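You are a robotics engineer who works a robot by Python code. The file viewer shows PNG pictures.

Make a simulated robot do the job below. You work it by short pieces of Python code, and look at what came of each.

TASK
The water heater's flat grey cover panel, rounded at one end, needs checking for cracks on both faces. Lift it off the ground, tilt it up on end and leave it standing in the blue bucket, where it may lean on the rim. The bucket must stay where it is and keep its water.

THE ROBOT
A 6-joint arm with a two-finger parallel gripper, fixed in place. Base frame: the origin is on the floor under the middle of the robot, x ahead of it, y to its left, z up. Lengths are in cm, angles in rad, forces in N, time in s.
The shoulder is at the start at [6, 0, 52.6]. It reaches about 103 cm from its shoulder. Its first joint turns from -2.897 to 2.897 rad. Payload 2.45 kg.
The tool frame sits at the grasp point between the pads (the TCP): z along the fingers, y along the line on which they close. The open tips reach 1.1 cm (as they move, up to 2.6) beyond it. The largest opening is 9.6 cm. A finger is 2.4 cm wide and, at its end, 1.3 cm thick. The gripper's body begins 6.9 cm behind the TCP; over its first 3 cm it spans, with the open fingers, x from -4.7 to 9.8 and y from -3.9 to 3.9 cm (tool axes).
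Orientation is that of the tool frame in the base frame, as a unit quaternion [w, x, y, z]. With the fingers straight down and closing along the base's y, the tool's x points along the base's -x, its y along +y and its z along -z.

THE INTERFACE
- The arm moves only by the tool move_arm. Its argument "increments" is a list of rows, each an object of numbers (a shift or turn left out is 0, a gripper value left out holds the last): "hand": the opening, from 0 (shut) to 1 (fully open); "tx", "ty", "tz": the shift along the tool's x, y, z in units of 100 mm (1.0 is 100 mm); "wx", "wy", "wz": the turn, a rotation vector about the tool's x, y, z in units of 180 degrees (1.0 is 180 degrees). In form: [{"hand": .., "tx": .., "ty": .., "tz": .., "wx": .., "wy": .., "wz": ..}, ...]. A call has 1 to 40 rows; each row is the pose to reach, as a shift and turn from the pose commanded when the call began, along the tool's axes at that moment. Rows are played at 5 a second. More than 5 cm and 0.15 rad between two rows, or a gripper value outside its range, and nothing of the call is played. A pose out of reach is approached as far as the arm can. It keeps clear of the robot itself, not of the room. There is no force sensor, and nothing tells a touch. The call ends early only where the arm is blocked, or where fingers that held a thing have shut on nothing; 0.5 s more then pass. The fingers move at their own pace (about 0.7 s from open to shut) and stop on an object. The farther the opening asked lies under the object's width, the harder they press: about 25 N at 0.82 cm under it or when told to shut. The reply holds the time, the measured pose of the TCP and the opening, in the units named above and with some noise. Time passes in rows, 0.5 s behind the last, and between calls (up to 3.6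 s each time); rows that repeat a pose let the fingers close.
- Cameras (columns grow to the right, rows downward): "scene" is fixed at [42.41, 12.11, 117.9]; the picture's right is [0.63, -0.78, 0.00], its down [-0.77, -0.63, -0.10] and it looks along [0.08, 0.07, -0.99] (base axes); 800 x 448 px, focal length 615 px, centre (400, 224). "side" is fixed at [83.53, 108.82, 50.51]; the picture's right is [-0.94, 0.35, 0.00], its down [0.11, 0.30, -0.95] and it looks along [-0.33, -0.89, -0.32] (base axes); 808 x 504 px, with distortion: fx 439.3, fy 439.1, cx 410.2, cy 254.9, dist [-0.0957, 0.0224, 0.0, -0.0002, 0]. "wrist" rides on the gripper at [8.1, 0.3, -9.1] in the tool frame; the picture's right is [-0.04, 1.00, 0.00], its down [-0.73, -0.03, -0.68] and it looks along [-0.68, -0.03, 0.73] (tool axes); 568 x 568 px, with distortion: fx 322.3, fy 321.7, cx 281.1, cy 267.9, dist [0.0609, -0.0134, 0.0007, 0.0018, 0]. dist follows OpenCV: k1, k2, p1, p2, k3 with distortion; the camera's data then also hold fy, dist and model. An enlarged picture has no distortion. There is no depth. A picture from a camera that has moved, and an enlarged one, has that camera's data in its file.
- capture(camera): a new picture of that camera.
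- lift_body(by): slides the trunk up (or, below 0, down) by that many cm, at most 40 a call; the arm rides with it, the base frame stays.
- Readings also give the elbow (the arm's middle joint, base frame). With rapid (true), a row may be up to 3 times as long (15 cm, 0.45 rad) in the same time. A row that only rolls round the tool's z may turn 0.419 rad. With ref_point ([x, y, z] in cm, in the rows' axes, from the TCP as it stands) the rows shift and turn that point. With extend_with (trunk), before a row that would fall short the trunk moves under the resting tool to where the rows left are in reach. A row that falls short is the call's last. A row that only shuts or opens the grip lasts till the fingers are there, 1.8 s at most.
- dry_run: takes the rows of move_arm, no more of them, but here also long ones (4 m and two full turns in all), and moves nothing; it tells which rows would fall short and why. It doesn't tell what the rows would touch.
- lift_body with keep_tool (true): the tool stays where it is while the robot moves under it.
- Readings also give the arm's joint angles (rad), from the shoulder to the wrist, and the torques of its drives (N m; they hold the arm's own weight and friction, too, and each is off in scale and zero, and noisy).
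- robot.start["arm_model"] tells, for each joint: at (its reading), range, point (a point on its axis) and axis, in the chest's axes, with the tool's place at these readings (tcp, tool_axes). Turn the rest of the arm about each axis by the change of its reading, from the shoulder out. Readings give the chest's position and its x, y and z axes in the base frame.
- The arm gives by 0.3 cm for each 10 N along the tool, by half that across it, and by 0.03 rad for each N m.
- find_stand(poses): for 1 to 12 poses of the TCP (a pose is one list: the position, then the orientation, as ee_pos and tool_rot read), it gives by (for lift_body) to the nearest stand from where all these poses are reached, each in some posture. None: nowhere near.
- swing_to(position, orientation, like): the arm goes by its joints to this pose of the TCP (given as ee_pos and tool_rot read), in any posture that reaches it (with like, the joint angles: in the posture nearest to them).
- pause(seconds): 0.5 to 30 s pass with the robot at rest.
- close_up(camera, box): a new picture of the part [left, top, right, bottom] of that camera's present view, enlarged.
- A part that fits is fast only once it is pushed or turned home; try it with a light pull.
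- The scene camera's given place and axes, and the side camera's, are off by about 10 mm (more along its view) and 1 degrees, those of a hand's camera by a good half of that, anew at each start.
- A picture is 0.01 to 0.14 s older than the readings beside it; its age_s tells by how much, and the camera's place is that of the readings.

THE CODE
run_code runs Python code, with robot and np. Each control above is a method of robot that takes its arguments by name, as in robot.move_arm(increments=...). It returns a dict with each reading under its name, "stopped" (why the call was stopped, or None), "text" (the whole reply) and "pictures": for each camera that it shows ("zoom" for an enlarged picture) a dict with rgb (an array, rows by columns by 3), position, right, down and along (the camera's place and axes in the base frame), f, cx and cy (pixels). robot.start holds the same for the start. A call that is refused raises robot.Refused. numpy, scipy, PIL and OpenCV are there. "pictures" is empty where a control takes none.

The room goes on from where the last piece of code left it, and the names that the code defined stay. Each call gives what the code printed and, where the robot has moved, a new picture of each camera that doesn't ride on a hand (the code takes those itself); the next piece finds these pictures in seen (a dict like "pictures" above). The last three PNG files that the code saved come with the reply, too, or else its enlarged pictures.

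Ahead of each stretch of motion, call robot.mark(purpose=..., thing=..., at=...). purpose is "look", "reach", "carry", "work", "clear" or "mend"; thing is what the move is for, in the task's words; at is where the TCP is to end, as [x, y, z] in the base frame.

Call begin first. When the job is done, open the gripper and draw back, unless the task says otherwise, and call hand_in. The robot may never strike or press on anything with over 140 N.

Request:
begin()

```text
The code runs in /workdir/runs/start0.
time_s: 0.0
ee_pos: [57.02, 22.97, 52.16]
tool_rot: [-0.001, -0.001, 1.0, -0.001]
finger_gap: 9.58
joint angles: [-0.424, 0.408, 0.0, 1.66, 0.0, 1.073, 0.424]
joint torques: [-1.0, -33.2, -0.4, -12.83, -0.15, -0.01, -0.19]
elbow: [24.33, 8.4, 89.4]
trunk travel left (down, up): [-6.1, 8.9]
chest position: [0.07, 0.01, 52.65]
chest axes: [[1.0, 0.0004, -0.0001], [-0.0004, 1.0, -0.0002], [0.0001, 0.0002, 1.0]]
at 0 s; pictures: scene, side
```

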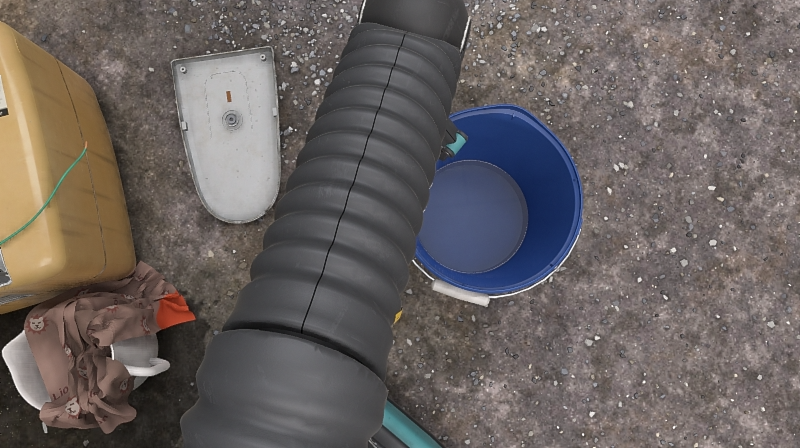

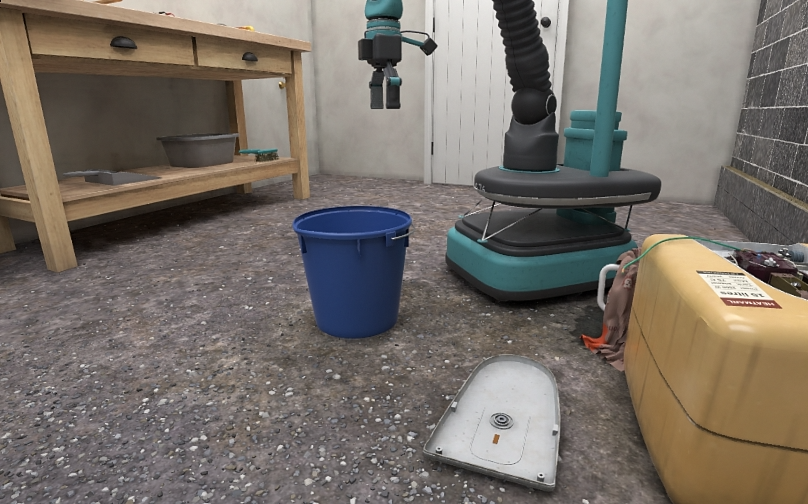

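```python
import json
print(robot.start.keys())
print(robot.start['text'])
print(robot.start['arm_model'])
for k,p in robot.start['pictures'].items():
    print(k,{a:b for a,b in p.items() if a!='rgb'})
from PIL import Image
z1=robot.close_up(camera='scene',box=[130,30,330,240])
z2=robot.close_up(camera='side',box=[400,340,590,504])
z3=robot.capture(camera='wrist')
for n,z in (('a',z1),('b',z2),('c',z3)):
    for k,p in z['pictures'].items():
        print(k,{a:b for a,b in p.items() if a!='rgb'},p['rgb'].shape)
        Image.fromarray(p['rgb']).save(n+'.png')
```

```text
dict_keys(['stopped', 'text', 'time_s', 'ee_pos', 'tool_rot', 'finger_gap', 'joint angles', 'joint torques', 'elbow', 'trunk travel left (down, up)', 'chest position', 'chest axes', 'pictures', 'arm_model'])
time_s: 0.0
ee_pos: [57.02, 22.97, 52.16]
tool_rot: [-0.001, -0.001, 1.0, -0.001]
finger_gap: 9.58
joint angles: [-0.424, 0.408, 0.0, 1.66, 0.0, 1.073, 0.424]
joint torques: [-1.0, -33.2, -0.4, -12.83, -0.15, -0.01, -0.19]
elbow: [24.33, 8.4, 89.4]
trunk travel left (down, up): [-6.1, 8.9]
chest position: [0.07, 0.01, 52.65]
chest axes: [[1.0, 0.0004, -0.0001], [-0.0004, 1.0, -0.0002], [0.0001, 0.0002, 1.0]]
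{'at': [-0.42429, 0.40823, 0.0, 1.65928, 0.0, 1.07408, 0.42377], 'range': [[-2.86234, 2.86234], [-1.46608, 2.05949], [0.0, 0.0], [0.03491, 2.56563], [-2.86234, 2.86234], [-2.00713, 2.00713], [-3.00197, 3.00197]], 'point': [[6.0, -0.01, -17.49], [6.0, -0.01, 0.01], [10.51, 2.03, 11.46], [24.4, 8.3, 36.6], [35.98, 13.53, 34.27], [56.9, 22.98, 21.83], [56.9, 22.98, 14.83]], 'axis': [[0.0001, 0.0002, -1.0], [-0.4117, 0.9113, 0.0001], [0.0, 0.0, 0.0], [-0.4117, 0.9113, 0.0001], [0.8012, 0.362, -0.4764], [-0.4116, 0.9113, 0.0002], [0.0, 0.0002, -1.0]], 'slides': [False, False, False, False, False, False, False], 'tcp': [56.9, 22.98, -0.33], 'tool_axes': [[-1.0, -0.0005, 0.0], [-0.0005, 1.0, 0.0002], [0.0, 0.0002, -1.0]]}
scene {'position': array([ 42.41,  12.11, 117.9 ]), 'right': array([ 0.629 , -0.7774,  0.    ]), 'down': array([-0.7732, -0.6255, -0.1044]), 'along': array([ 0.0811,  0.0656, -0.9945]), 'f': 615.4, 'cx': 400.0, 'cy': 224.0, 'age_s': 0.045}
wrist {'position': array([48.85, 23.42, 61.2 ]), 'right': array([3.910e-02, 9.992e-01, 5.000e-04]), 'down': array([ 0.7334, -0.0291,  0.6792]), 'along': array([ 0.6786, -0.0262, -0.7341]), 'f': 322.3, 'cx': 281.1, 'cy': 267.9, 'fy': 321.7, 'dist': array([ 0.0609, -0.0134,  0.0007,  0.0018,  0.    ]), 'model': 'radial', 'age_s': 0.053}
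side {'position': array([ 83.53, 108.82,  50.51]), 'right': array([-0.9381,  0.3464,  0.    ]), 'down': array([ 0.1104,  0.2991, -0.9478]), 'along': array([-0.3284, -0.8891, -0.3188]), 'f': 439.3, 'cx': 410.2, 'cy': 254.9, 'fy': 439.1, 'dist': array([-0.0957,  0.0224,  0.    , -0.0002,  0.    ]), 'model': 'radial', 'age_s': 0.05}
zoom {'position': array([ 42.41,  12.11, 117.9 ]), 'right': array([ 0.629 , -0.7774,  0.    ]), 'down': array([-0.7732, -0.6255, -0.1044]), 'along': array([ 0.0811,  0.0656, -0.9945]), 'f': 1312.9, 'cx': 762.7, 'cy': 413.9, 'age_s': 0.045} (448, 800, 3)
zoom {'position': array([ 83.53, 108.82,  50.51]), 'right': array([-0.9381,  0.3464,  0.    ]), 'down': array([ 0.1104,  0.2991, -0.9478]), 'along': array([-0.3284, -0.8891, -0.3188]), 'f': 1267.9, 'cx': 147.2, 'cy': -246.7, 'age_s': 0.05} (507, 808, 3)
wrist {'position': array([48.85, 23.42, 61.2 ]), 'right': array([3.910e-02, 9.992e-01, 5.000e-04]), 'down': array([ 0.7334, -0.0291,  0.6792]), 'along': array([ 0.6786, -0.0262, -0.7341]), 'f': 322.3, 'cx': 281.1, 'cy': 267.9, 'fy': 321.7, 'dist': array([ 0.0609, -0.0134,  0.0007,  0.0018,  0.    ]), 'model': 'radial', 'age_s': 0.053} (568, 568, 3)
at 0 s; pictures: a.png, b.png, c.png
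```

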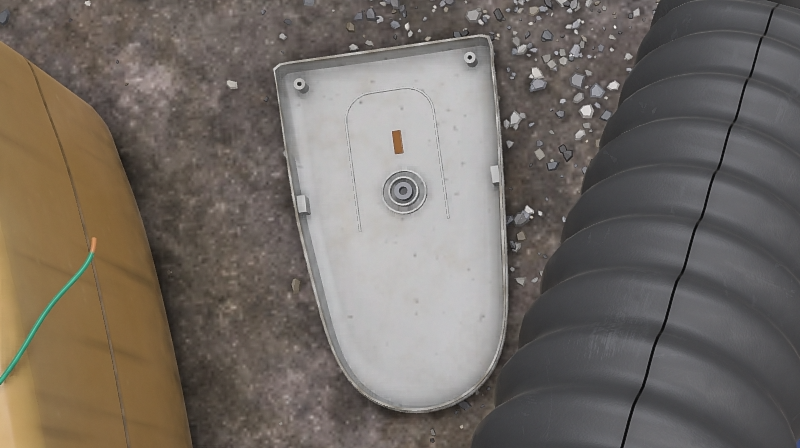

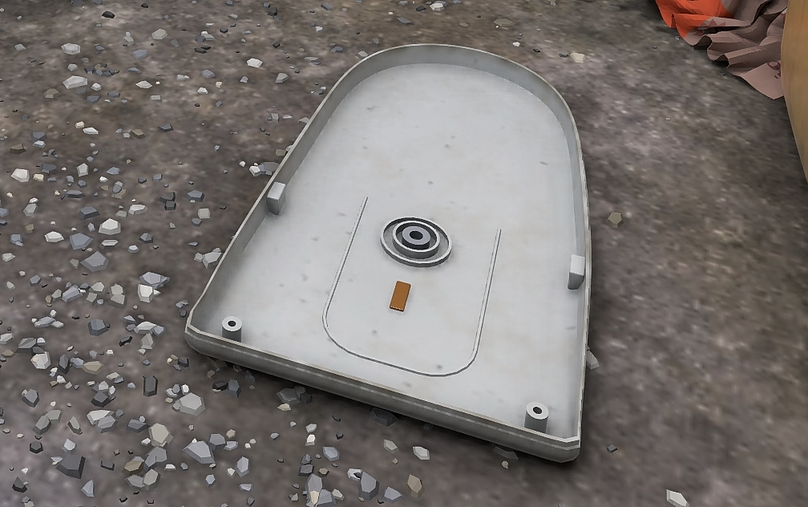

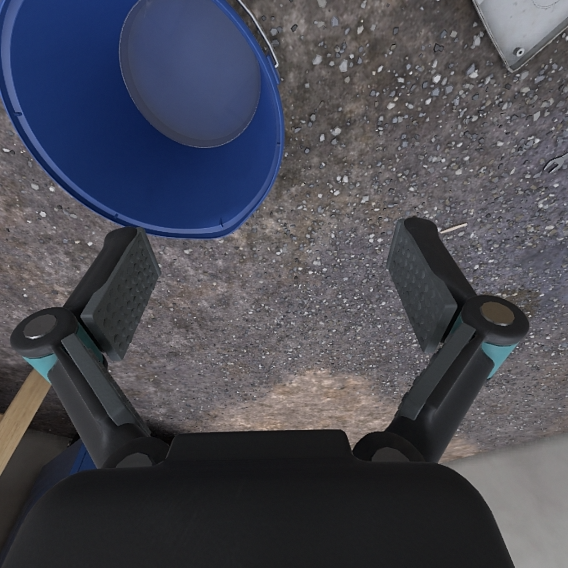

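```python
import cv2
from scipy.spatial.transform import Rotation as Rot
def ray(p,u,v):
    if 'dist' in p and p['dist'] is not None:
        K=np.array([[p['f'],0,p['cx']],[0,p.get('fy',p['f']),p['cy']],[0,0,1.]])
        x,y=cv2.undistortPoints(np.array([[[u,v]]],float),K,np.array(p['dist'],float))[0,0]
    else:
        x=(u-p['cx'])/p['f'];y=(v-p['cy'])/p['f']
    d=np.array(p['along'])+x*np.array(p['right'])+y*np.array(p['down'])
    return np.array(p['position'],float),d/np.linalg.norm(d)
def onz(p,u,v,z):
    o,d=ray(p,u,v);return o+d*(z-o[2])/d[2]
def proj(p,P):
    P=np.atleast_2d(P)-np.array(p['position'])
    c=np.stack([P@np.array(p['right']),P@np.array(p['down']),P@np.array(p['along'])],1)
    K=np.array([[p['f'],0,p['cx']],[0,p.get('fy',p['f']),p['cy']],[0,0,1.]])
    d=np.array(p['dist'],float) if 'dist' in p else np.zeros(5)
    return cv2.projectPoints(c,np.zeros(3),np.zeros(3),K,d)[0][:,0]
def tri(*obs):
    A=np.zeros((3,3));b=np.zeros(3);rs=[]
    for p,u,v in obs:
        o,d=ray(p,u,v);M=np.eye(3)-np.outer(d,d);A+=M;b+=M@o;rs.append((o,M))
    X=np.linalg.solve(A,b)
    return X,[round(float(np.linalg.norm(M@(X-o))),2) for o,M in rs]
np.set_printoptions(precision=3,suppress=True)
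A=z1['pictures']['zoom'];B=z2['pictures']['zoom'];W0=z3['pictures']['wrist']
S0=robot.start['pictures']['scene'];D0=robot.start['pictures']['side']
for n,a,b in [('boss1',(470,58),(232,324)),('boss2',(299,84),(537,410)),('ctr',(402,190),(416,235)),('orange',(397,142),(400,296)),('corn1',(489,36),(187,325)),('corn2',(275,67),(579,442)),('clip1',(495,174),(276,190)),('clip2',(301,204),(577,264))]:
    print(n,tri((A,*a),(B,*b)), onz(A,*a,2),onz(B,*b,2))
print(tri((A,470,58),(B,232,324),(W0,520,51)),tri((A,470,58),(W0,520,51)),tri((B,232,324),(W0,520,51)),onz(W0,520,51,2))
z4=robot.close_up(camera='scene',box=[390,90,610,320])
z5=robot.close_up(camera='side',box=[270,190,440,350])
z6=robot.close_up(camera='side',box=[415,410,570,504])
for n,z in (('a',z4),('b',z5),('c',z6)):
    for k,p in z['pictures'].items():
        Image.fromarray(p['rgb']).save(n+'.png')
```

```text
boss1 (array([60.837, 61.081,  1.71 ]), [0.37, 0.37]) [60.459 61.108  2.   ] [61.309 61.229  2.   ]
boss2 (array([49.307, 71.33 ,  1.884]), [0.62, 0.62]) [48.782 71.641  2.   ] [50.002 71.215  2.   ]
ctr (array([47.693, 57.945,  1.145]), [0.56, 0.56]) [47.175 57.897  2.   ] [48.85  58.657  2.   ]
orange (array([50.829, 61.426,  0.708]), [0.54, 0.54]) [50.276 61.154  2.   ] [52.181 62.485  2.   ]
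corn1 (array([63.355, 60.879,  2.278]), [0.28, 0.28]) [63.143 61.105  2.   ] [63.502 60.492  2.   ]
corn2 (array([49.041, 73.858,  2.375]), [0.54, 0.54]) [48.612 74.398  2.   ] [49.318 73.401  2.   ]
clip1 (array([53.994, 52.224,  1.751]), [0.42, 0.42]) [53.595 52.32   2.   ] [54.535 52.368  2.   ]
clip2 (array([41.021, 63.788,  1.858]), [0.68, 0.68]) [40.456 64.143  2.   ] [41.85  63.728  2.   ]
(array([60.789, 60.438,  0.964]), [1.05, 0.19, 0.95]) (array([ 62.81 ,  66.433, -10.786]), [0.37, 0.37]) (array([60.776, 59.695,  0.494]), [0.17, 0.17]) [60.627 58.729  2.   ]
at 0 s; pictures: a.png, b.png, c.png
```

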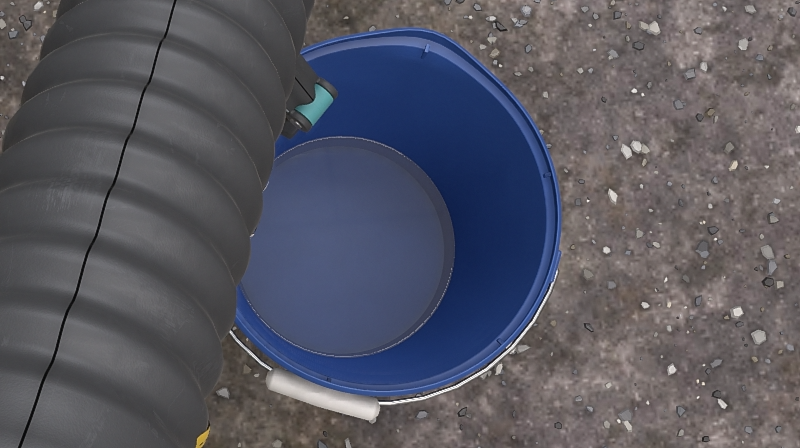

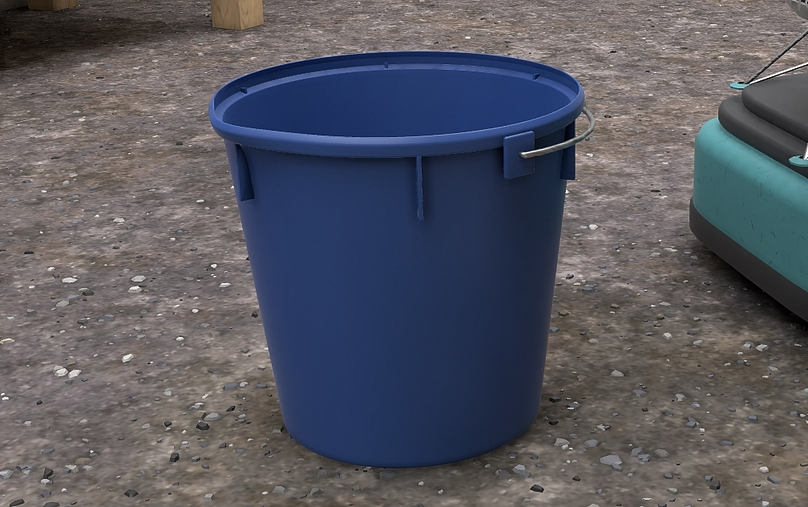

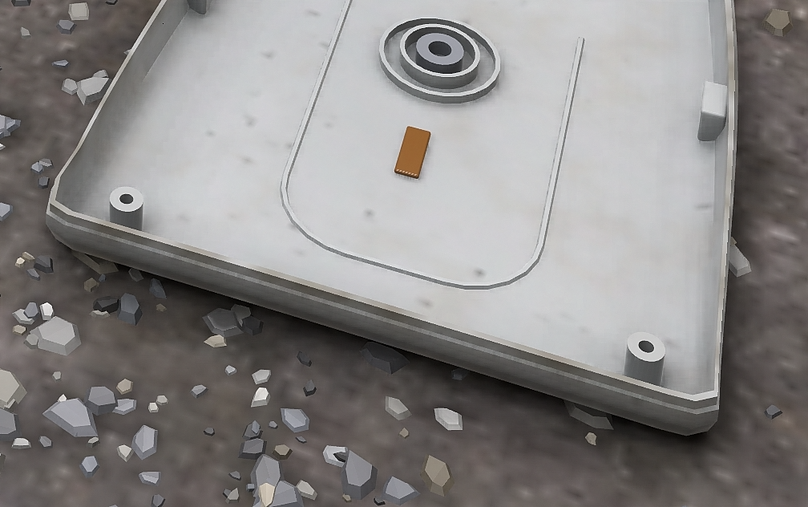

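```python
from scipy.optimize import least_squares
C=z4['pictures']['zoom'];E=z5['pictures']['zoom']
out=[(489,36),(495,70),(501,140),(505,220),(508,290),(504,345),(488,380),(460,402),(420,411),(385,406),(355,386),(333,350),(316,300),(298,225),(284,140),(275,67)]
OUT=np.array([onz(A,u,v,2.3) for u,v in out]);print(OUT)
outB=[(187,325),(215,275),(270,185),(310,120),(345,76),(380,52),(430,44),(490,51),(540,75),(572,115),(584,170),(589,250),(585,350),(579,442)]
print(np.array([onz(B,u,v,2.3) for u,v in outB]))
# bucket rim outer
rimC=[(305,48),(350,34),(520,105),(548,155),(561,215),(556,265),(530,320),(490,362),(440,388),(380,397),(320,386),(270,357),(240,320)]
rimE=[(210,108),(225,86),(270,67),(330,55),(400,51),(470,53),(530,62),(570,76),(585,95),(565,115),(500,131),(420,139),(340,141),(270,136),(225,124)]
rimW=[(0,92),(15,135),(50,185),(100,220),(160,237),(262,205),(280,165),(285,120),(278,75),(255,35),(225,3)]
def res(x,sets):
    r=[]
    for p,pts in sets:
        for u,v in pts:
            P=onz(p,u,v,x[2]);r.append((np.hypot(P[0]-x[0],P[1]-x[1])-x[3])*(0.4 if p is E else 1))
    return r
for sets in ([(C,rimC),(E,rimE)],[(C,rimC),(W0,rimW)],[(E,rimE),(W0,rimW)],[(C,rimC),(E,rimE),(W0,rimW)]):
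    s=least_squares(res,[60,10,26,13],args=(sets,));print(s.x,np.std(s.fun))
botE=[(288,432),(310,450),(350,463),(400,467),(450,463),(500,448),(530,430)]
s=least_squares(lambda x:res([x[0],x[1],0,x[2]],[(E,botE)]),[60,10,10]);print('bottom',s.x,s.fun)
watC=[(275,157),(340,137),(400,153),(440,195),(455,250),(440,305),(400,343),(340,356),(290,343),(250,305)]
watW=[(120,50),(128,95),(160,133),(205,147),(245,130),(262,85),(250,35),(225,7),(135,8)]
s=least_squares(res,[60,10,5,10],args=([(C,watC),(W0,watW)],));print('water',s.x,np.std(s.fun))
for z in (2,4,6,8):
  for sets in ([(C,watC)],[(W0,watW)]):
    s=least_squares(lambda x:res([x[0],x[1],z,x[2]],sets),[60,10,10]);print(z,s.x)
```

```text
[[63.089 60.978  2.3  ]
 [60.982 58.481  2.3  ]
 [56.318 53.83   2.3  ]
 [50.891 48.779  2.3  ]
 [46.172 44.448  2.3  ]
 [42.145 41.519  2.3  ]
 [38.85  40.597  2.3  ]
 [35.788 41.256  2.3  ]
 [32.949 43.491  2.3  ]
 [31.337 46.191  2.3  ]
 [31.017 49.425  2.3  ]
 [32.23  53.059  2.3  ]
 [34.687 57.199  2.3  ]
 [38.836 62.949  2.3  ]
 [43.963 69.1    2.3  ]
 [48.596 74.237  2.3  ]]
[[63.626 60.791  2.3  ]
 [60.871 57.977  2.3  ]
 [54.847 52.178  2.3  ]
 [49.63  47.178  2.3  ]
 [45.08  43.487  2.3  ]
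 [41.319 41.672  2.3  ]
 [37.459 41.982  2.3  ]
 [34.005 44.235  2.3  ]
 [32.585 47.972  2.3  ]
 [33.518 52.548  2.3  ]
 [36.467 57.461  2.3  ]
 [40.774 63.326  2.3  ]
 [45.688 69.19   2.3  ]
 [49.53  73.62   2.3  ]]
[61.41  10.015 25.792 14.095] 0.14615463791244318
[61.045  9.857 27.51  13.697] 0.2615961533984762
[61.619  9.003 25.581 14.336] 0.2318496577497276
[61.578  9.538 25.787 14.087] 0.3659071654058421
bottom [61.27  10.21  10.603] [-0.009  0.012  0.008 -0.02   0.011 -0.006  0.004]
water [60.714 10.136  7.223 10.154] 0.23136414095732638
2 [61.486 10.239 10.824]
2 [61.953  8.751 10.958]
4 [61.156 10.272 10.637]
4 [61.51   9.246 10.588]
6 [60.827 10.304 10.45 ]
6 [61.068  9.742 10.218]
8 [60.498 10.336 10.264]
8 [60.625 10.237  9.848]
at 0 s; pictures: none, as the robot has not moved
```

```python
z7=robot.close_up(camera='side',box=[340,10,450,120])
z8=robot.close_up(camera='scene',box=[160,35,290,105])
z9=robot.close_up(camera='side',box=[460,345,570,415])
for n,z in (('a',z7),('b',z8),('c',z9)):
    for k,p in z['pictures'].items():
        Image.fromarray(p['rgb']).save(n+'.png')
AM=robot.start['arm_model']
def fk(q,chest=np.array([0.07,0.01,52.65]),pts=False):
    T=np.eye(4);P=[]
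    for i in range(7):
        a=np.array(AM['axis'][i]);p=np.array(AM['point'][i])
        P.append(T[:3,:3]@p+T[:3,3]+chest)
        if np.linalg.norm(a)<.5: continue
        R=Rot.from_rotvec(a/np.linalg.norm(a)*(q[i]-AM['at'][i])).as_matrix()
        M=np.eye(4);M[:3,:3]=R;M[:3,3]=p-R@p;T=T@M
    pos=T[:3,:3]@np.array(AM['tcp'])+T[:3,3]+chest
    R=T[:3,:3]@np.array(AM['tool_axes']).T
    return (pos,R,P) if pts else (pos,R)
def ik(p,R,q0,chest):
    idx=[0,1,3,4,5,6]
    def f(x):
        q=np.zeros(7);q[idx]=x
        a,b=fk(q,chest);return np.r_[a-p,30*Rot.from_matrix(b.T@R).as_rotvec(),0.02*(x-np.array(q0)[idx])]
    s=least_squares(f,np.array(q0)[idx]);q=np.zeros(7);q[idx]=s.x
    return q,np.linalg.norm(s.fun[:6])
def q2R(q): return Rot.from_quat([q[1],q[2],q[3],q[0]]).as_matrix()
def R2q(R):
    x=Rot.from_matrix(R).as_quat();return [float(x[3]),float(x[0]),float(x[1]),float(x[2])]
def toolR(az,tilt,s=1):
    az=np.radians(az);t=np.radians(tilt)
    u=np.array([np.cos(az),np.sin(az),0]);Z=np.array([0,0,1.])
    z=u*np.sin(t)-Z*np.cos(t);y=s*(u*np.cos(t)+Z*np.sin(t));return np.stack([np.cross(y,z),y,z],1)
for s in (1,-1):
  for t in (0,14,16,18,20,22):
    R=toolR(47.5,t,s);p=np.array([56.2,67.4,0.8])-2.6*R[:,2]
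    q,e=ik(p,R,[-.9,1.5,0,.6,0,.7,-1.5*s],np.array([0.07,0.01,46.6]))
    print(s,t,R[:,0],q,round(e,2),robot.find_stand(poses=[list(map(float,p))+R2q(R)])['text'])
print('heater',onz(S0,135,265,10),onz(S0,95,90,10),onz(D0,628,395,0),onz(D0,660,500,0))
```

```text
1 0 [-0.737  0.676  0.   ] [-0.931  1.728  0.     0.2   -0.     1.118 -4.61 ] 5.07 by: None
1 14 [-0.737  0.676  0.   ] [-0.939  1.748  0.     0.2   -0.033  0.941  1.697] 0.54 by: None
1 16 [-0.737  0.676  0.   ] [-0.94   1.705  0.     0.299 -0.04   0.861  1.704] 0.0 by: None
1 18 [-0.737  0.676 -0.   ] [-0.942  1.621  0.     0.486 -0.053  0.723  1.717] 0.0 by: None
1 20 [-0.737  0.676 -0.   ] [-0.943  1.578  0.     0.589 -0.066  0.629  1.731] 0.0 by: None
1 22 [-0.737  0.676  0.   ] [-0.944  1.547  0.     0.669 -0.083  0.546  1.748] 0.0 by: None
-1 0 [ 0.737 -0.676  0.   ] [-0.931  1.728  0.     0.2   -0.     1.118 -1.469] 5.07 by: None
-1 14 [ 0.737 -0.676  0.   ] [-0.939  1.748  0.     0.2   -0.033  0.941 -1.445] 0.53 by: None
-1 16 [ 0.737 -0.676  0.   ] [-0.94   1.704  0.     0.301 -0.041  0.859 -1.437] 0.0 by: None
-1 18 [ 0.737 -0.676  0.   ] [-0.942  1.621  0.     0.487 -0.053  0.723 -1.424] 0.0 by: None
-1 20 [ 0.737 -0.676  0.   ] [-0.943  1.578  0.     0.59  -0.066  0.628 -1.41 ] 0.0 by: None
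-1 22 [ 0.737 -0.676  0.   ] [-0.944  1.546  0.     0.669 -0.083  0.546 -1.393] 0.0 by: None
heater [16.415 50.756 10.   ] [35.495 77.297 10.   ] [21.705 59.793  0.   ] [35.946 79.944 -0.   ]
at 0 s; pictures: scene, side, a.png, b.png, c.png
```

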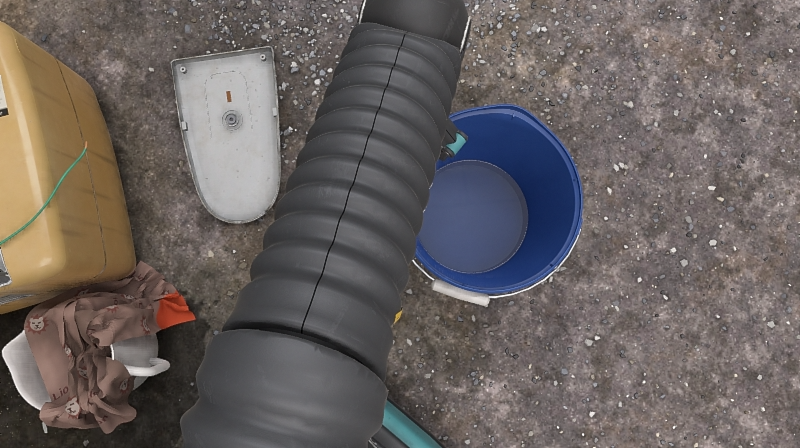

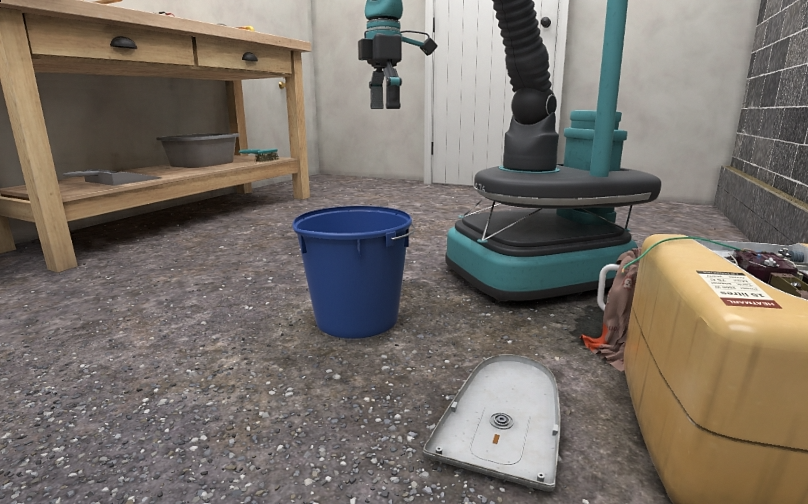

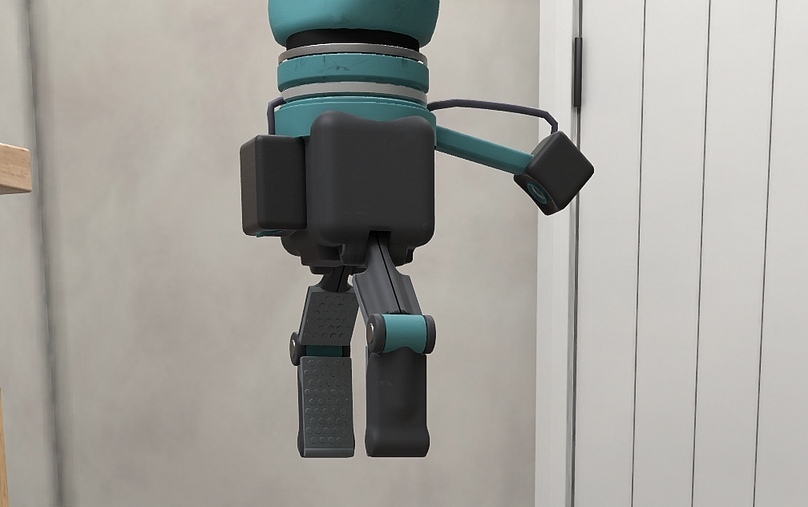

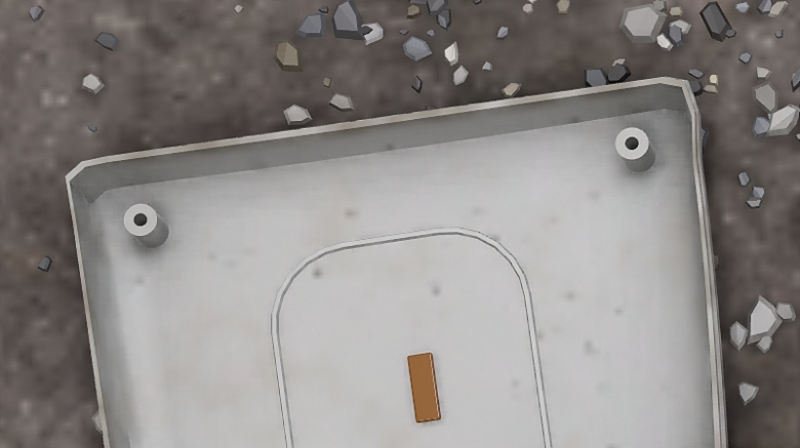

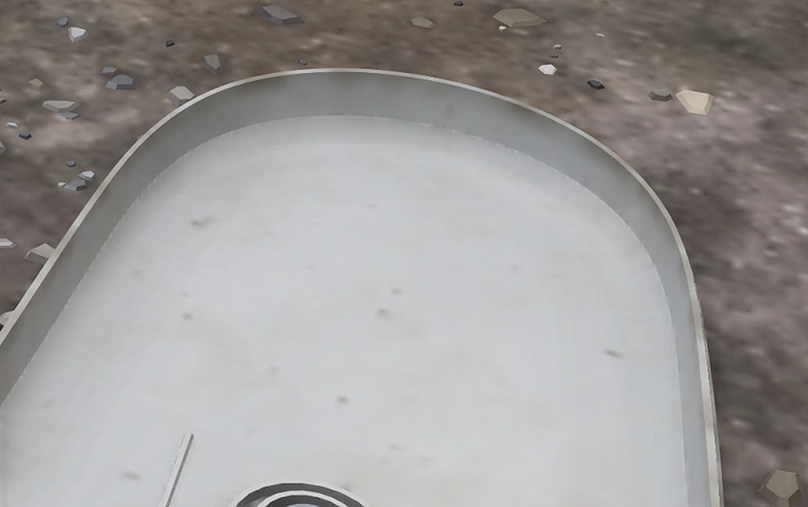

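```python
cur_p=np.array(robot.start['ee_pos']);cur_R=q2R(robot.start['tool_rot'])
def row(p,R,hand=None,p0=None,R0=None):
    p0=cur_p if p0 is None else p0;R0=cur_R if R0 is None else R0
    t=R0.T@(np.array(p)-p0)/10;w=Rot.from_matrix(R0.T@R).as_rotvec()/np.pi
    d=dict(tx=float(t[0]),ty=float(t[1]),tz=float(t[2]),wx=float(w[0]),wy=float(w[1]),wz=float(w[2]))
    if hand is not None:d['hand']=float(hand)
    return d
for t in (20,24,28,32,36,40,45):
    R=toolR(47.5,t,1);p=np.array([56.2,67.4,0.8])-2.6*R[:,2]
    print(t,p,robot.find_stand(poses=[list(map(float,p))+R2q(R)])['text'])
    print('   ',robot.dry_run(increments=[row(p,R)])['text'])
for nm,P in (('round',[33.3,43.8,0.6]),('side',[54,52,.6]),('side2',[60,57.5,.6])):
    R=toolR(47.5,0,1);p=np.array(P)-2.6*R[:,2]
    print(nm,robot.find_stand(poses=[list(map(float,p))+R2q(R)])['text'],robot.dry_run(increments=[row(p,R)])['text'])
```

```text
20 [55.599 66.744  3.243] by: None
    every row is in reach
24 [55.486 66.62   3.175] by: None
    every row is in reach
28 [55.375 66.5    3.096] by: None
    every row is in reach
32 [55.269 66.384  3.005] by: None
    every row is in reach
36 [55.168 66.273  2.903] by: None
    every row is in reach
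40 [55.071 66.168  2.792] by: 0.0
    would fall short: row 1 (row 1: joint 4 at its end (1 is at the shoulder); short by 7.0 cm and 0.122 rad; another posture of the arm reaches the last pose; with extend_with the robot looks for a place from which the rows are in reach)
45 [54.958 66.045  2.638] by: 0.0
    would fall short: row 1 (row 1: joint 4 at its end (1 is at the shoulder); short by 10.6 cm and 0.192 rad; another posture of the arm reaches the last pose; with extend_with the robot looks for a place from which the rows are in reach)
round by: 0.0 every row is in reach
side by: 0.0 every row is in reach
side2 by: None would fall short: row 1 (row 1: the arm is stretched; short by 4.4 cm and 0.052 rad; no clear posture reaches the last pose from here; it does with the tool turned by [0.384, -0.349, 0.0] rad about the base axes; with extend_with the robot looks for a place from which the rows are in reach)
at 0 s; pictures: scene, side
```

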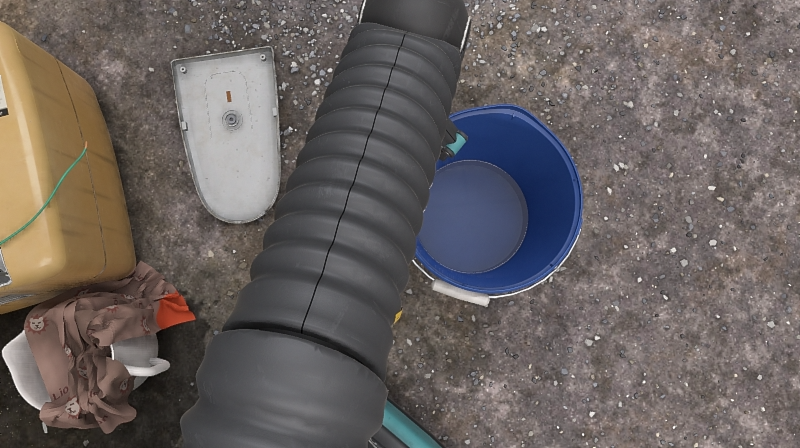

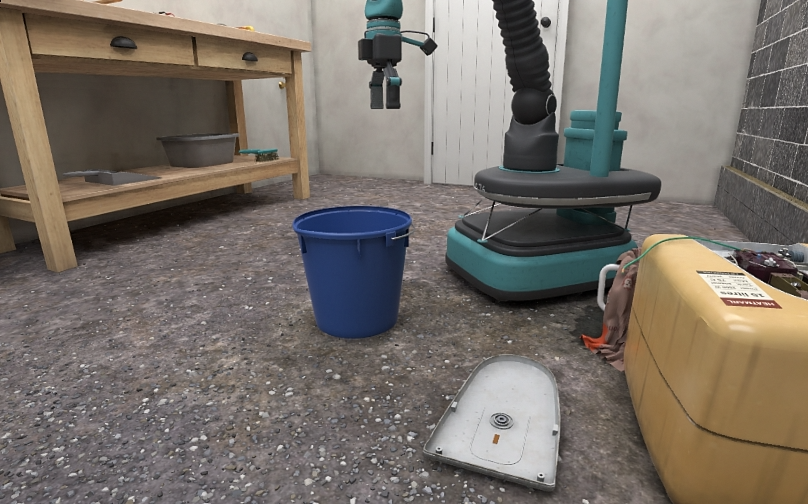

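```python
for t in (13,14,15,16,17,18,19):
    R=toolR(47.5,t,1);p=np.array([56.2,67.4,0.6])-2.6*R[:,2]
    print(t,robot.dry_run(increments=[row(p,R)])['text'][:90])
zz=robot.close_up(camera='wrist',box=[370,200,550,380]);F=zz['pictures']['zoom']
Image.fromarray(F['rgb']).save('a.png');print({a:b for a,b in F.items() if a!='rgb'})
# rectified side of finger in the plane tool x=+1.2
def rect(p,o,e1,e2,r1,r2,s=60):
    a=np.arange(r1[0],r1[1],1/s);b=np.arange(r2[0],r2[1],1/s)
    aa,bb=np.meshgrid(a,b);P=o+aa.reshape(-1,1)*e1+bb.reshape(-1,1)*e2
    uv=proj(p,P).reshape(len(b),len(a),2).astype(np.float32)
    im=cv2.remap(p['rgb'],uv[...,0],uv[...,1],cv2.INTER_CUBIC)
    return im
im=rect(W0,cur_p+1.2*cur_R[:,0],cur_R[:,1],cur_R[:,2],(-8,8),(-7,3),55)
im=np.clip(255*(im/255.)**.6,0,255).astype(np.uint8)
for i in range(17):cv2.line(im,(i*55,0),(i*55,549),(255,255,0) if i!=8 else (255,0,0),1)
for i in range(11):cv2.line(im,(0,i*55),(879,i*55),(255,255,0) if i!=7 else (255,0,0),1)
Image.fromarray(im).save('b.png')
```

```text
13 would fall short: row 1 (row 1: the arm is stretched; short by 4.0 cm and 0.052 rad; no cl
14 would fall short: row 1 (row 1: the arm is stretched; short by 3.4 cm and 0.035 rad; no cl
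15 would fall short: row 1 (row 1: the arm is stretched; short by 2.9 cm and 0.035 rad; no cl
16 would fall short: row 1 (row 1: the arm is stretched; short by 2.4 cm and 0.035 rad; no cl
17 would fall short: row 1 (row 1: the arm is stretched; short by 1.9 cm and 0.017 rad; the l
18 would fall short: row 1 (row 1: the arm is stretched; short by 1.4 cm and 0.017 rad; the l
19 would fall short: row 1 (row 1: the arm is stretched; short by 0.9 cm and 0.017 rad; the l
{'position': array([48.85, 23.42, 61.2 ]), 'right': array([0.039, 0.999, 0.001]), 'down': array([ 0.733, -0.029,  0.679]), 'along': array([ 0.679, -0.026, -0.734]), 'f': 1026.5, 'cx': -268.1, 'cy': 214.8, 'age_s': 0.053}
at 0 s; pictures: scene, side, a.png, b.png
```

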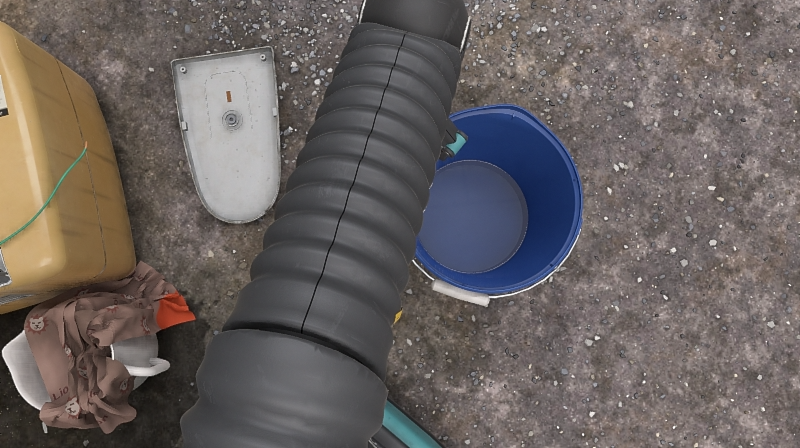

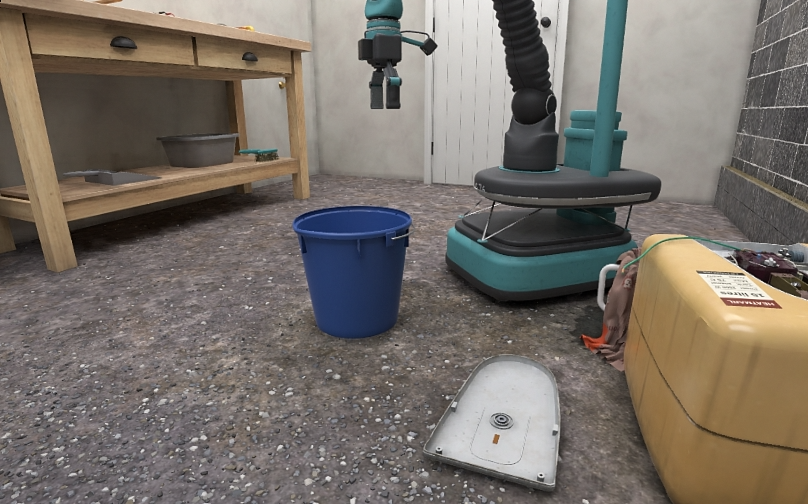

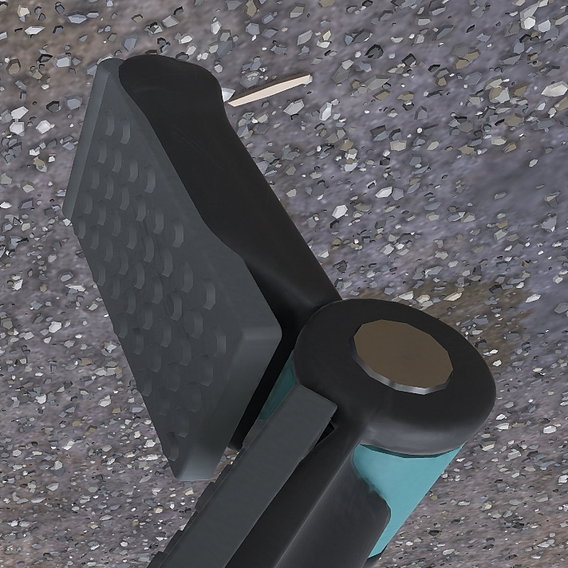

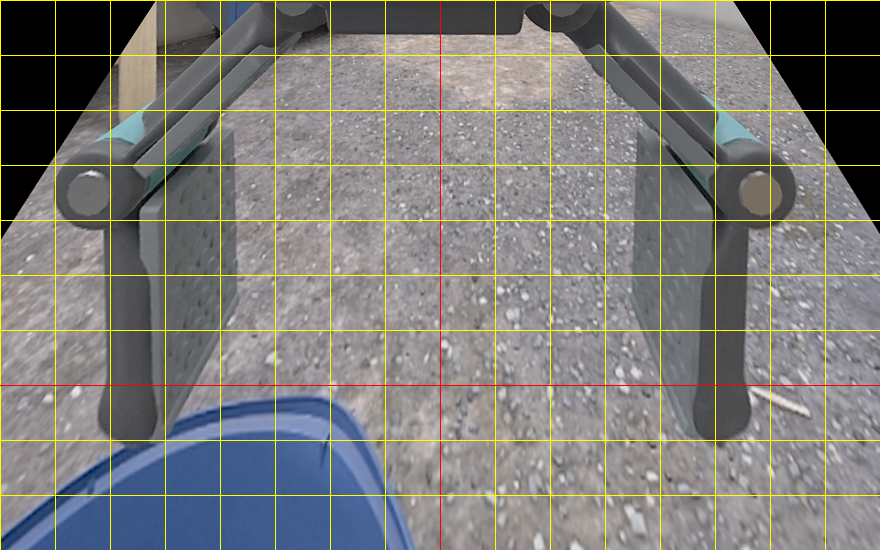

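```python
for t in (16,17,19,20,21):
    R=toolR(47.5,t,1);p=np.array([56.2,67.4,0.6])-2.6*R[:,2]
    print(t,robot.dry_run(increments=[row(p,R)])['text'])
q=[-.9,1.5,0,.6,0,.7,1.57]
foot=np.array([33.3,43.8,0])
for th in (22,30,40,50,60,70,80):
    R=toolR(58,th);tip=foot+32.9*R[:,1]-0.8*R[:,2]
    for cz in (46.6,52.6):
        q,e=ik(tip-2.5*R[:,2],R,q,np.array([0.07,0.01,cz]));print(th,cz,tip,q,round(e,2))
for th,zf in ((60,30),(75,30),(85,30),(85,15),(85,1),(80,1),(74,1)):
    R=toolR(10,th);tip=np.array([61.3,9.8,zf])+32.9*R[:,1]-0.8*R[:,2]
    for cz in (46.6,52.6):
        q,e=ik(tip-2.5*R[:,2],R,[-.17,.4,0,2.2,0,-1.3,1.57],np.array([0.07,0.01,cz]));print(th,zf,cz,tip,q,round(e,2))
```

```text
16 would fall short: row 1 (row 1: the arm is stretched; short by 2.4 cm and 0.035 rad; no clear posture reaches the last pose from here; with extend_with the robot looks for a place from which the rows are in reach)
17 would fall short: row 1 (row 1: the arm is stretched; short by 1.9 cm and 0.017 rad; the last pose is in reach with the trunk moved by -5.0 cm; with extend_with the robot looks for a place from which the rows are in reach)
19 would fall short: row 1 (row 1: the arm is stretched; short by 0.9 cm and 0.017 rad; the last pose is in reach with the trunk moved by -5.0 cm; with extend_with the robot looks for a place from which the rows are in reach)
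20 would fall short: row 1 (row 1: the arm is stretched; short by 0.4 cm and 0.0 rad; the last pose is in reach with the trunk moved by -5.0 cm; with extend_with the robot looks for a place from which the rows are in reach)
21 every row is in reach
22 46.6 [49.306 69.415 13.066] [-1.014  1.216  0.     1.045 -0.001  0.496  1.573] 0.0
22 52.6 [49.306 69.415 13.066] [-1.014  1.329  0.     0.975 -0.001  0.453  1.573] 0.0
30 46.6 [48.187 67.624 17.143] [-1.014  1.053  0.     1.334 -0.004  0.231  1.576] 0.0
30 52.6 [48.187 67.624 17.143] [-1.014  1.161  0.     1.288 -0.005  0.169  1.577] 0.0
40 46.6 [46.383 64.737 21.761] [-1.014  0.892  0.     1.631  0.015 -0.08   1.557] 0.0
40 52.6 [46.383 64.737 21.761] [-1.014  1.005  0.     1.597  0.008 -0.159  1.565] 0.0
50 46.6 [44.182 61.215 25.717] [-1.015  0.77   0.     1.888  0.004 -0.389  1.568] 0.0
50 52.6 [44.182 61.215 25.717] [-1.015  0.894  0.     1.858  0.003 -0.483  1.569] 0.0
60 46.6 [41.65  57.163 28.892] [-1.015  0.69   0.     2.117  0.003 -0.712  1.57 ] 0.0
60 52.6 [41.65  57.163 28.892] [-1.015  0.83   0.     2.084  0.003 -0.819  1.57 ] 0.0
70 46.6 [38.865 52.705 31.19 ] [-1.015  0.665  0.     2.316  0.003 -1.061  1.57 ] 0.0
70 52.6 [38.865 52.705 31.19 ] [-1.015  0.827  0.     2.273  0.003 -1.181  1.571] 0.0
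80 46.6 [35.91  47.977 32.539] [-1.016  0.716  0.     2.481  0.004 -1.451  1.571] 0.0
80 52.6 [35.91  47.977 32.539] [-1.016  0.9    0.     2.42   0.004 -1.575  1.572] 0.0
60 30 46.6 [76.818 12.536 58.892] [-0.176  0.264  0.     1.796 -0.034  0.035  1.606] 0.0
60 30 52.6 [76.818 12.536 58.892] [-0.176  0.327  0.     1.876  0.011 -0.109  1.561] 0.0
75 30 46.6 [68.925 11.144 61.986] [-0.176  0.065  0.     2.139  0.004 -0.371  1.567] 0.0
75 30 52.6 [68.925 11.144 61.986] [-0.176  0.155  0.     2.215  0.003 -0.537  1.568] 0.0
85 30 46.6 [63.339 10.16  62.845] [-0.177 -0.028  0.     2.351  0.003 -0.665  1.568] 0.0
85 30 52.6 [63.339 10.16  62.845] [-0.176  0.091  0.     2.421  0.002 -0.854  1.569] 0.0
85 15 46.6 [63.339 10.16  47.845] [-0.176  0.321  0.     2.478  0.002 -1.141  1.57 ] 0.0
85 15 52.6 [63.339 10.16  47.845] [-0.176  0.499  0.     2.48   0.002 -1.32   1.57 ] 0.0
85 1 46.6 [63.339 10.16  33.845] [-0.176  0.744  0.     2.437  0.002 -1.523  1.571] 0.0
85 1 52.6 [63.339 10.16  33.845] [-0.176  0.922  0.     2.375  0.002 -1.639  1.571] 0.0
80 1 46.6 [66.15  10.655 33.539] [-0.176  0.701  0.     2.366  0.002 -1.322  1.571] 0.0
80 1 52.6 [66.15  10.655 33.539] [-0.176  0.871  0.     2.314  0.002 -1.44   1.571] 0.0
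74 1 46.6 [69.473 11.241 32.846] [-0.176  0.678  0.     2.266  0.002 -1.094  1.57 ] 0.0
74 1 52.6 [69.473 11.241 32.846] [-0.176  0.835  0.     2.224  0.001 -1.209  1.571] 0.0
at 0 s; pictures: scene, side
```

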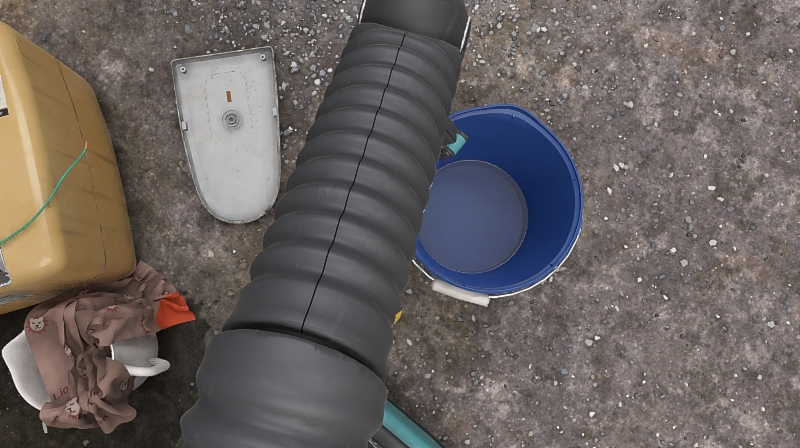

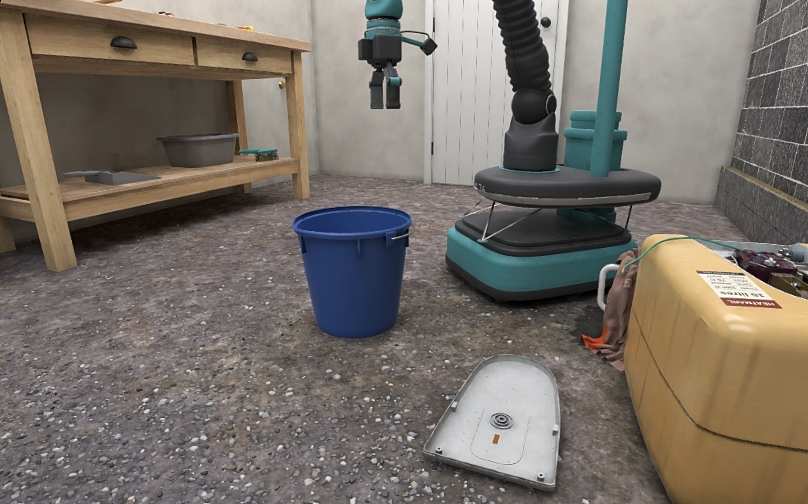

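```python
from scipy.spatial.transform import Slerp
def ease(n,a=0.25):
    t=np.linspace(0,1,2001);v=np.minimum(1,np.minimum(t,1-t)/a);v=v*v*(3-2*v)*.9+.1
    s=np.cumsum(v);s=(s-s[0])/(s[-1]-s[0]);return np.interp(np.arange(1,n+1)/n,t,s)
def line(p1,R1,n,h0=None,h1=None):
    sl=Slerp([0,1],Rot.from_matrix([cur_R,R1]))
    return [(cur_p+(p1-cur_p)*s,sl(min(s,1)).as_matrix(),None if h1 is None else h0+(h1-h0)*min(1,s*1.2)) for s in ease(n)]
def play(path,**k):
    global cur_p,cur_R,last
    rows=[row(*x) for x in path]
    d=robot.dry_run(increments=rows)['text']
    if 'every row is in reach' not in d:
        print('NOT PLAYED',d);return None
    last=robot.move_arm(increments=rows,**k)
    cur_p,cur_R=np.array(path[-1][0]),path[-1][1]
    print(last['text']);print('stopped',last['stopped'],'err',np.array(last['ee_pos'])-cur_p,Rot.from_matrix(cur_R.T@q2R(last['tool_rot'])).as_rotvec())
    return last
Rg=toolR(47.5,18);pg=np.array([56.2,67.3,0.8])-2.5*Rg[:,2];ppre=pg-11*Rg[:,2]
robot.mark(purpose='reach',thing='grey cover panel',at=[float(x) for x in ppre])
r=robot.lift_body(by=-5.8);print(r['text'])
cur_p=np.array(r['ee_pos']);cur_R=np.diag([-1.,1,-1])
play(line(ppre,Rg,20,1,0.3))
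W1=robot.capture(camera='wrist')['pictures']['wrist'];Image.fromarray(W1['rgb']).resize((1136,1136),Image.LANCZOS).save('a.png');L1=last
```

```text
time_s: 1.3
ee_pos: [56.87, 23.08, 46.57]
tool_rot: [-0.001, -0.001, 1.0, -0.001]
finger_gap: 9.58
joint angles: [-0.424, 0.408, 0.0, 1.658, 0.0, 1.075, 0.424]
joint torques: [-1.18, -32.7, -0.53, -12.61, -0.11, -0.12, -0.2]
elbow: [24.25, 8.2, 83.04]
trunk travel left (down, up): [-0.3, 14.7]
chest position: [0.03, 0.03, 46.91]
chest axes: [[1.0, -0.0001, -0.0001], [0.0001, 1.0, -0.0002], [0.0001, 0.0002, 1.0]]
time_s: 5.8
ee_pos: [53.34, 64.35, 13.5]
tool_rot: [0.056, 0.359, 0.92, 0.145]
finger_gap: 2.96
joint angles: [-0.946, 1.257, 0.0, 1.002, -0.066, 0.574, 1.74]
joint torques: [-0.78, -52.46, -0.69, -12.06, -0.24, -0.62, -0.18]
elbow: [29.91, 33.19, 55.93]
joints allow a turn about the tool's z of: [1.222, -4.712]
trunk travel left (down, up): [-0.3, 14.7]
chest position: [0.03, 0.04, 46.91]
chest axes: [[1.0, 0.0, -0.0001], [0.0, 1.0, -0.0004], [0.0001, 0.0004, 1.0]]
stopped None err [-0.042  0.126 -0.139] [0.002 0.    0.002]
at 6 s; pictures: scene, side, a.png
```

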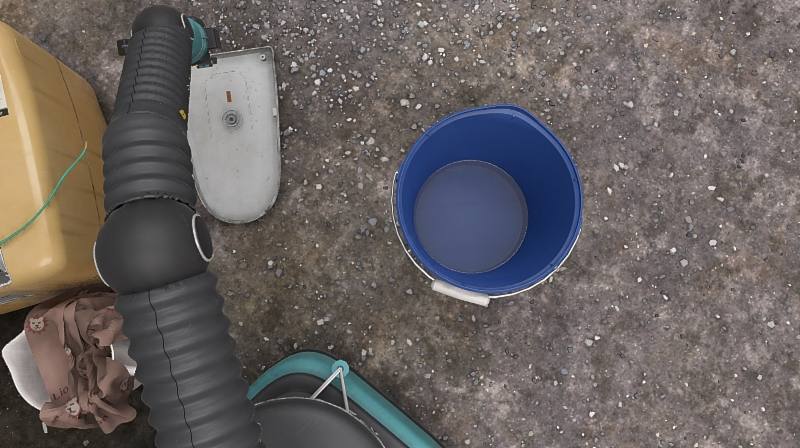

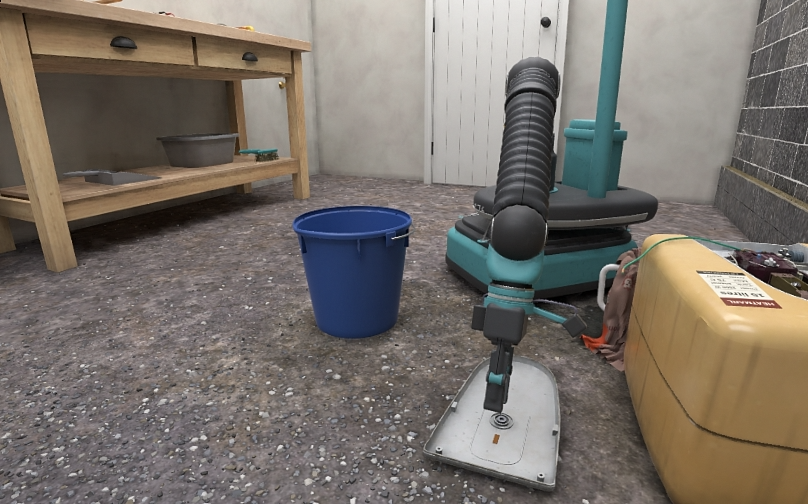

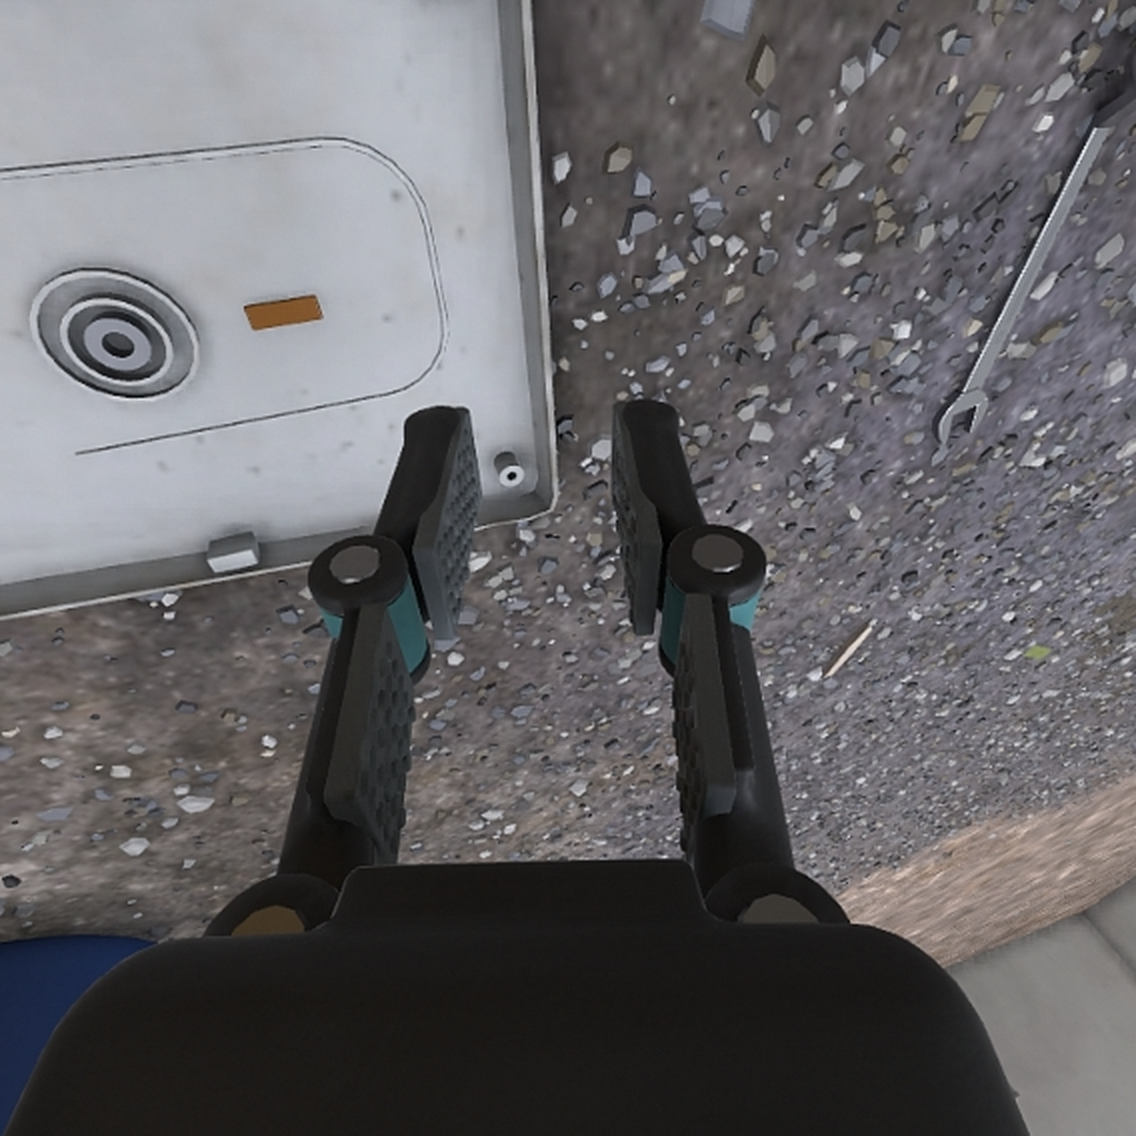

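```python
G=robot.close_up(camera='side',box=[415,360,575,500])['pictures']['zoom'];Image.fromarray(G['rgb']).resize((1616,1014),Image.LANCZOS).save('a.png')
H=robot.close_up(camera='wrist',box=[0,0,350,350])['pictures']['zoom'];Image.fromarray(H['rgb']).resize((1136,1136),Image.LANCZOS).save('b.png')
C2=robot.close_up(camera='scene',box=[385,95,595,310])['pictures']['zoom'];Image.fromarray(C2['rgb']).resize((1600,896),Image.LANCZOS).save('c.png')
h=lambda u,v:((u+.5)/2-.5,(v+.5)/2-.5)
for n,a,b,w in [('boss1',(470,58),(232,324),(512,476)),('ctr',(402,190),(416,235),(117,345)),('orange',(397,142),(400,296),(284,313)),('corn1',(489,36),(187,325),(553,510)),('clip1',(495,174),(276,190),(233,561))]:
    print(n,tri((W1,*h(*w)),(B,*b)),tri((W1,*h(*w)),(A,*a)),tri((W1,*h(*w)),(A,*a),(B,*b)))
```

```text
boss1 (array([60.639, 59.749,  0.528]), [0.03, 0.03]) (array([59.963, 60.617,  2.324]), [0.53, 0.53]) (array([60.523, 60.607,  1.472]), [0.72, 0.67, 0.5])
ctr (array([47.14 , 56.221, -0.385]), [0.03, 0.03]) (array([47.051, 57.718,  2.441]), [0.11, 0.11]) (array([47.425, 57.615,  1.279]), [0.61, 0.57, 0.75])
orange (array([50.426, 59.949, -0.699]), [0.04, 0.04]) (array([50.038, 61.023,  2.184]), [0.23, 0.23]) (array([50.526, 61.017,  0.71 ]), [0.67, 0.65, 0.7])
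corn1 (array([63.124, 59.571,  1.084]), [0.01, 0.01]) (array([62.552, 60.417,  2.56 ]), [0.62, 0.62]) (array([63.033, 60.396,  1.944]), [0.75, 0.68, 0.42])
clip1 (array([53.645, 50.552,  0.526]), [0.07, 0.07]) (array([53.261, 52.07 ,  2.476]), [0.29, 0.29]) (array([53.68 , 51.91 ,  1.777]), [0.62, 0.47, 0.63])
at 6 s; pictures: a.png, b.png, c.png
```

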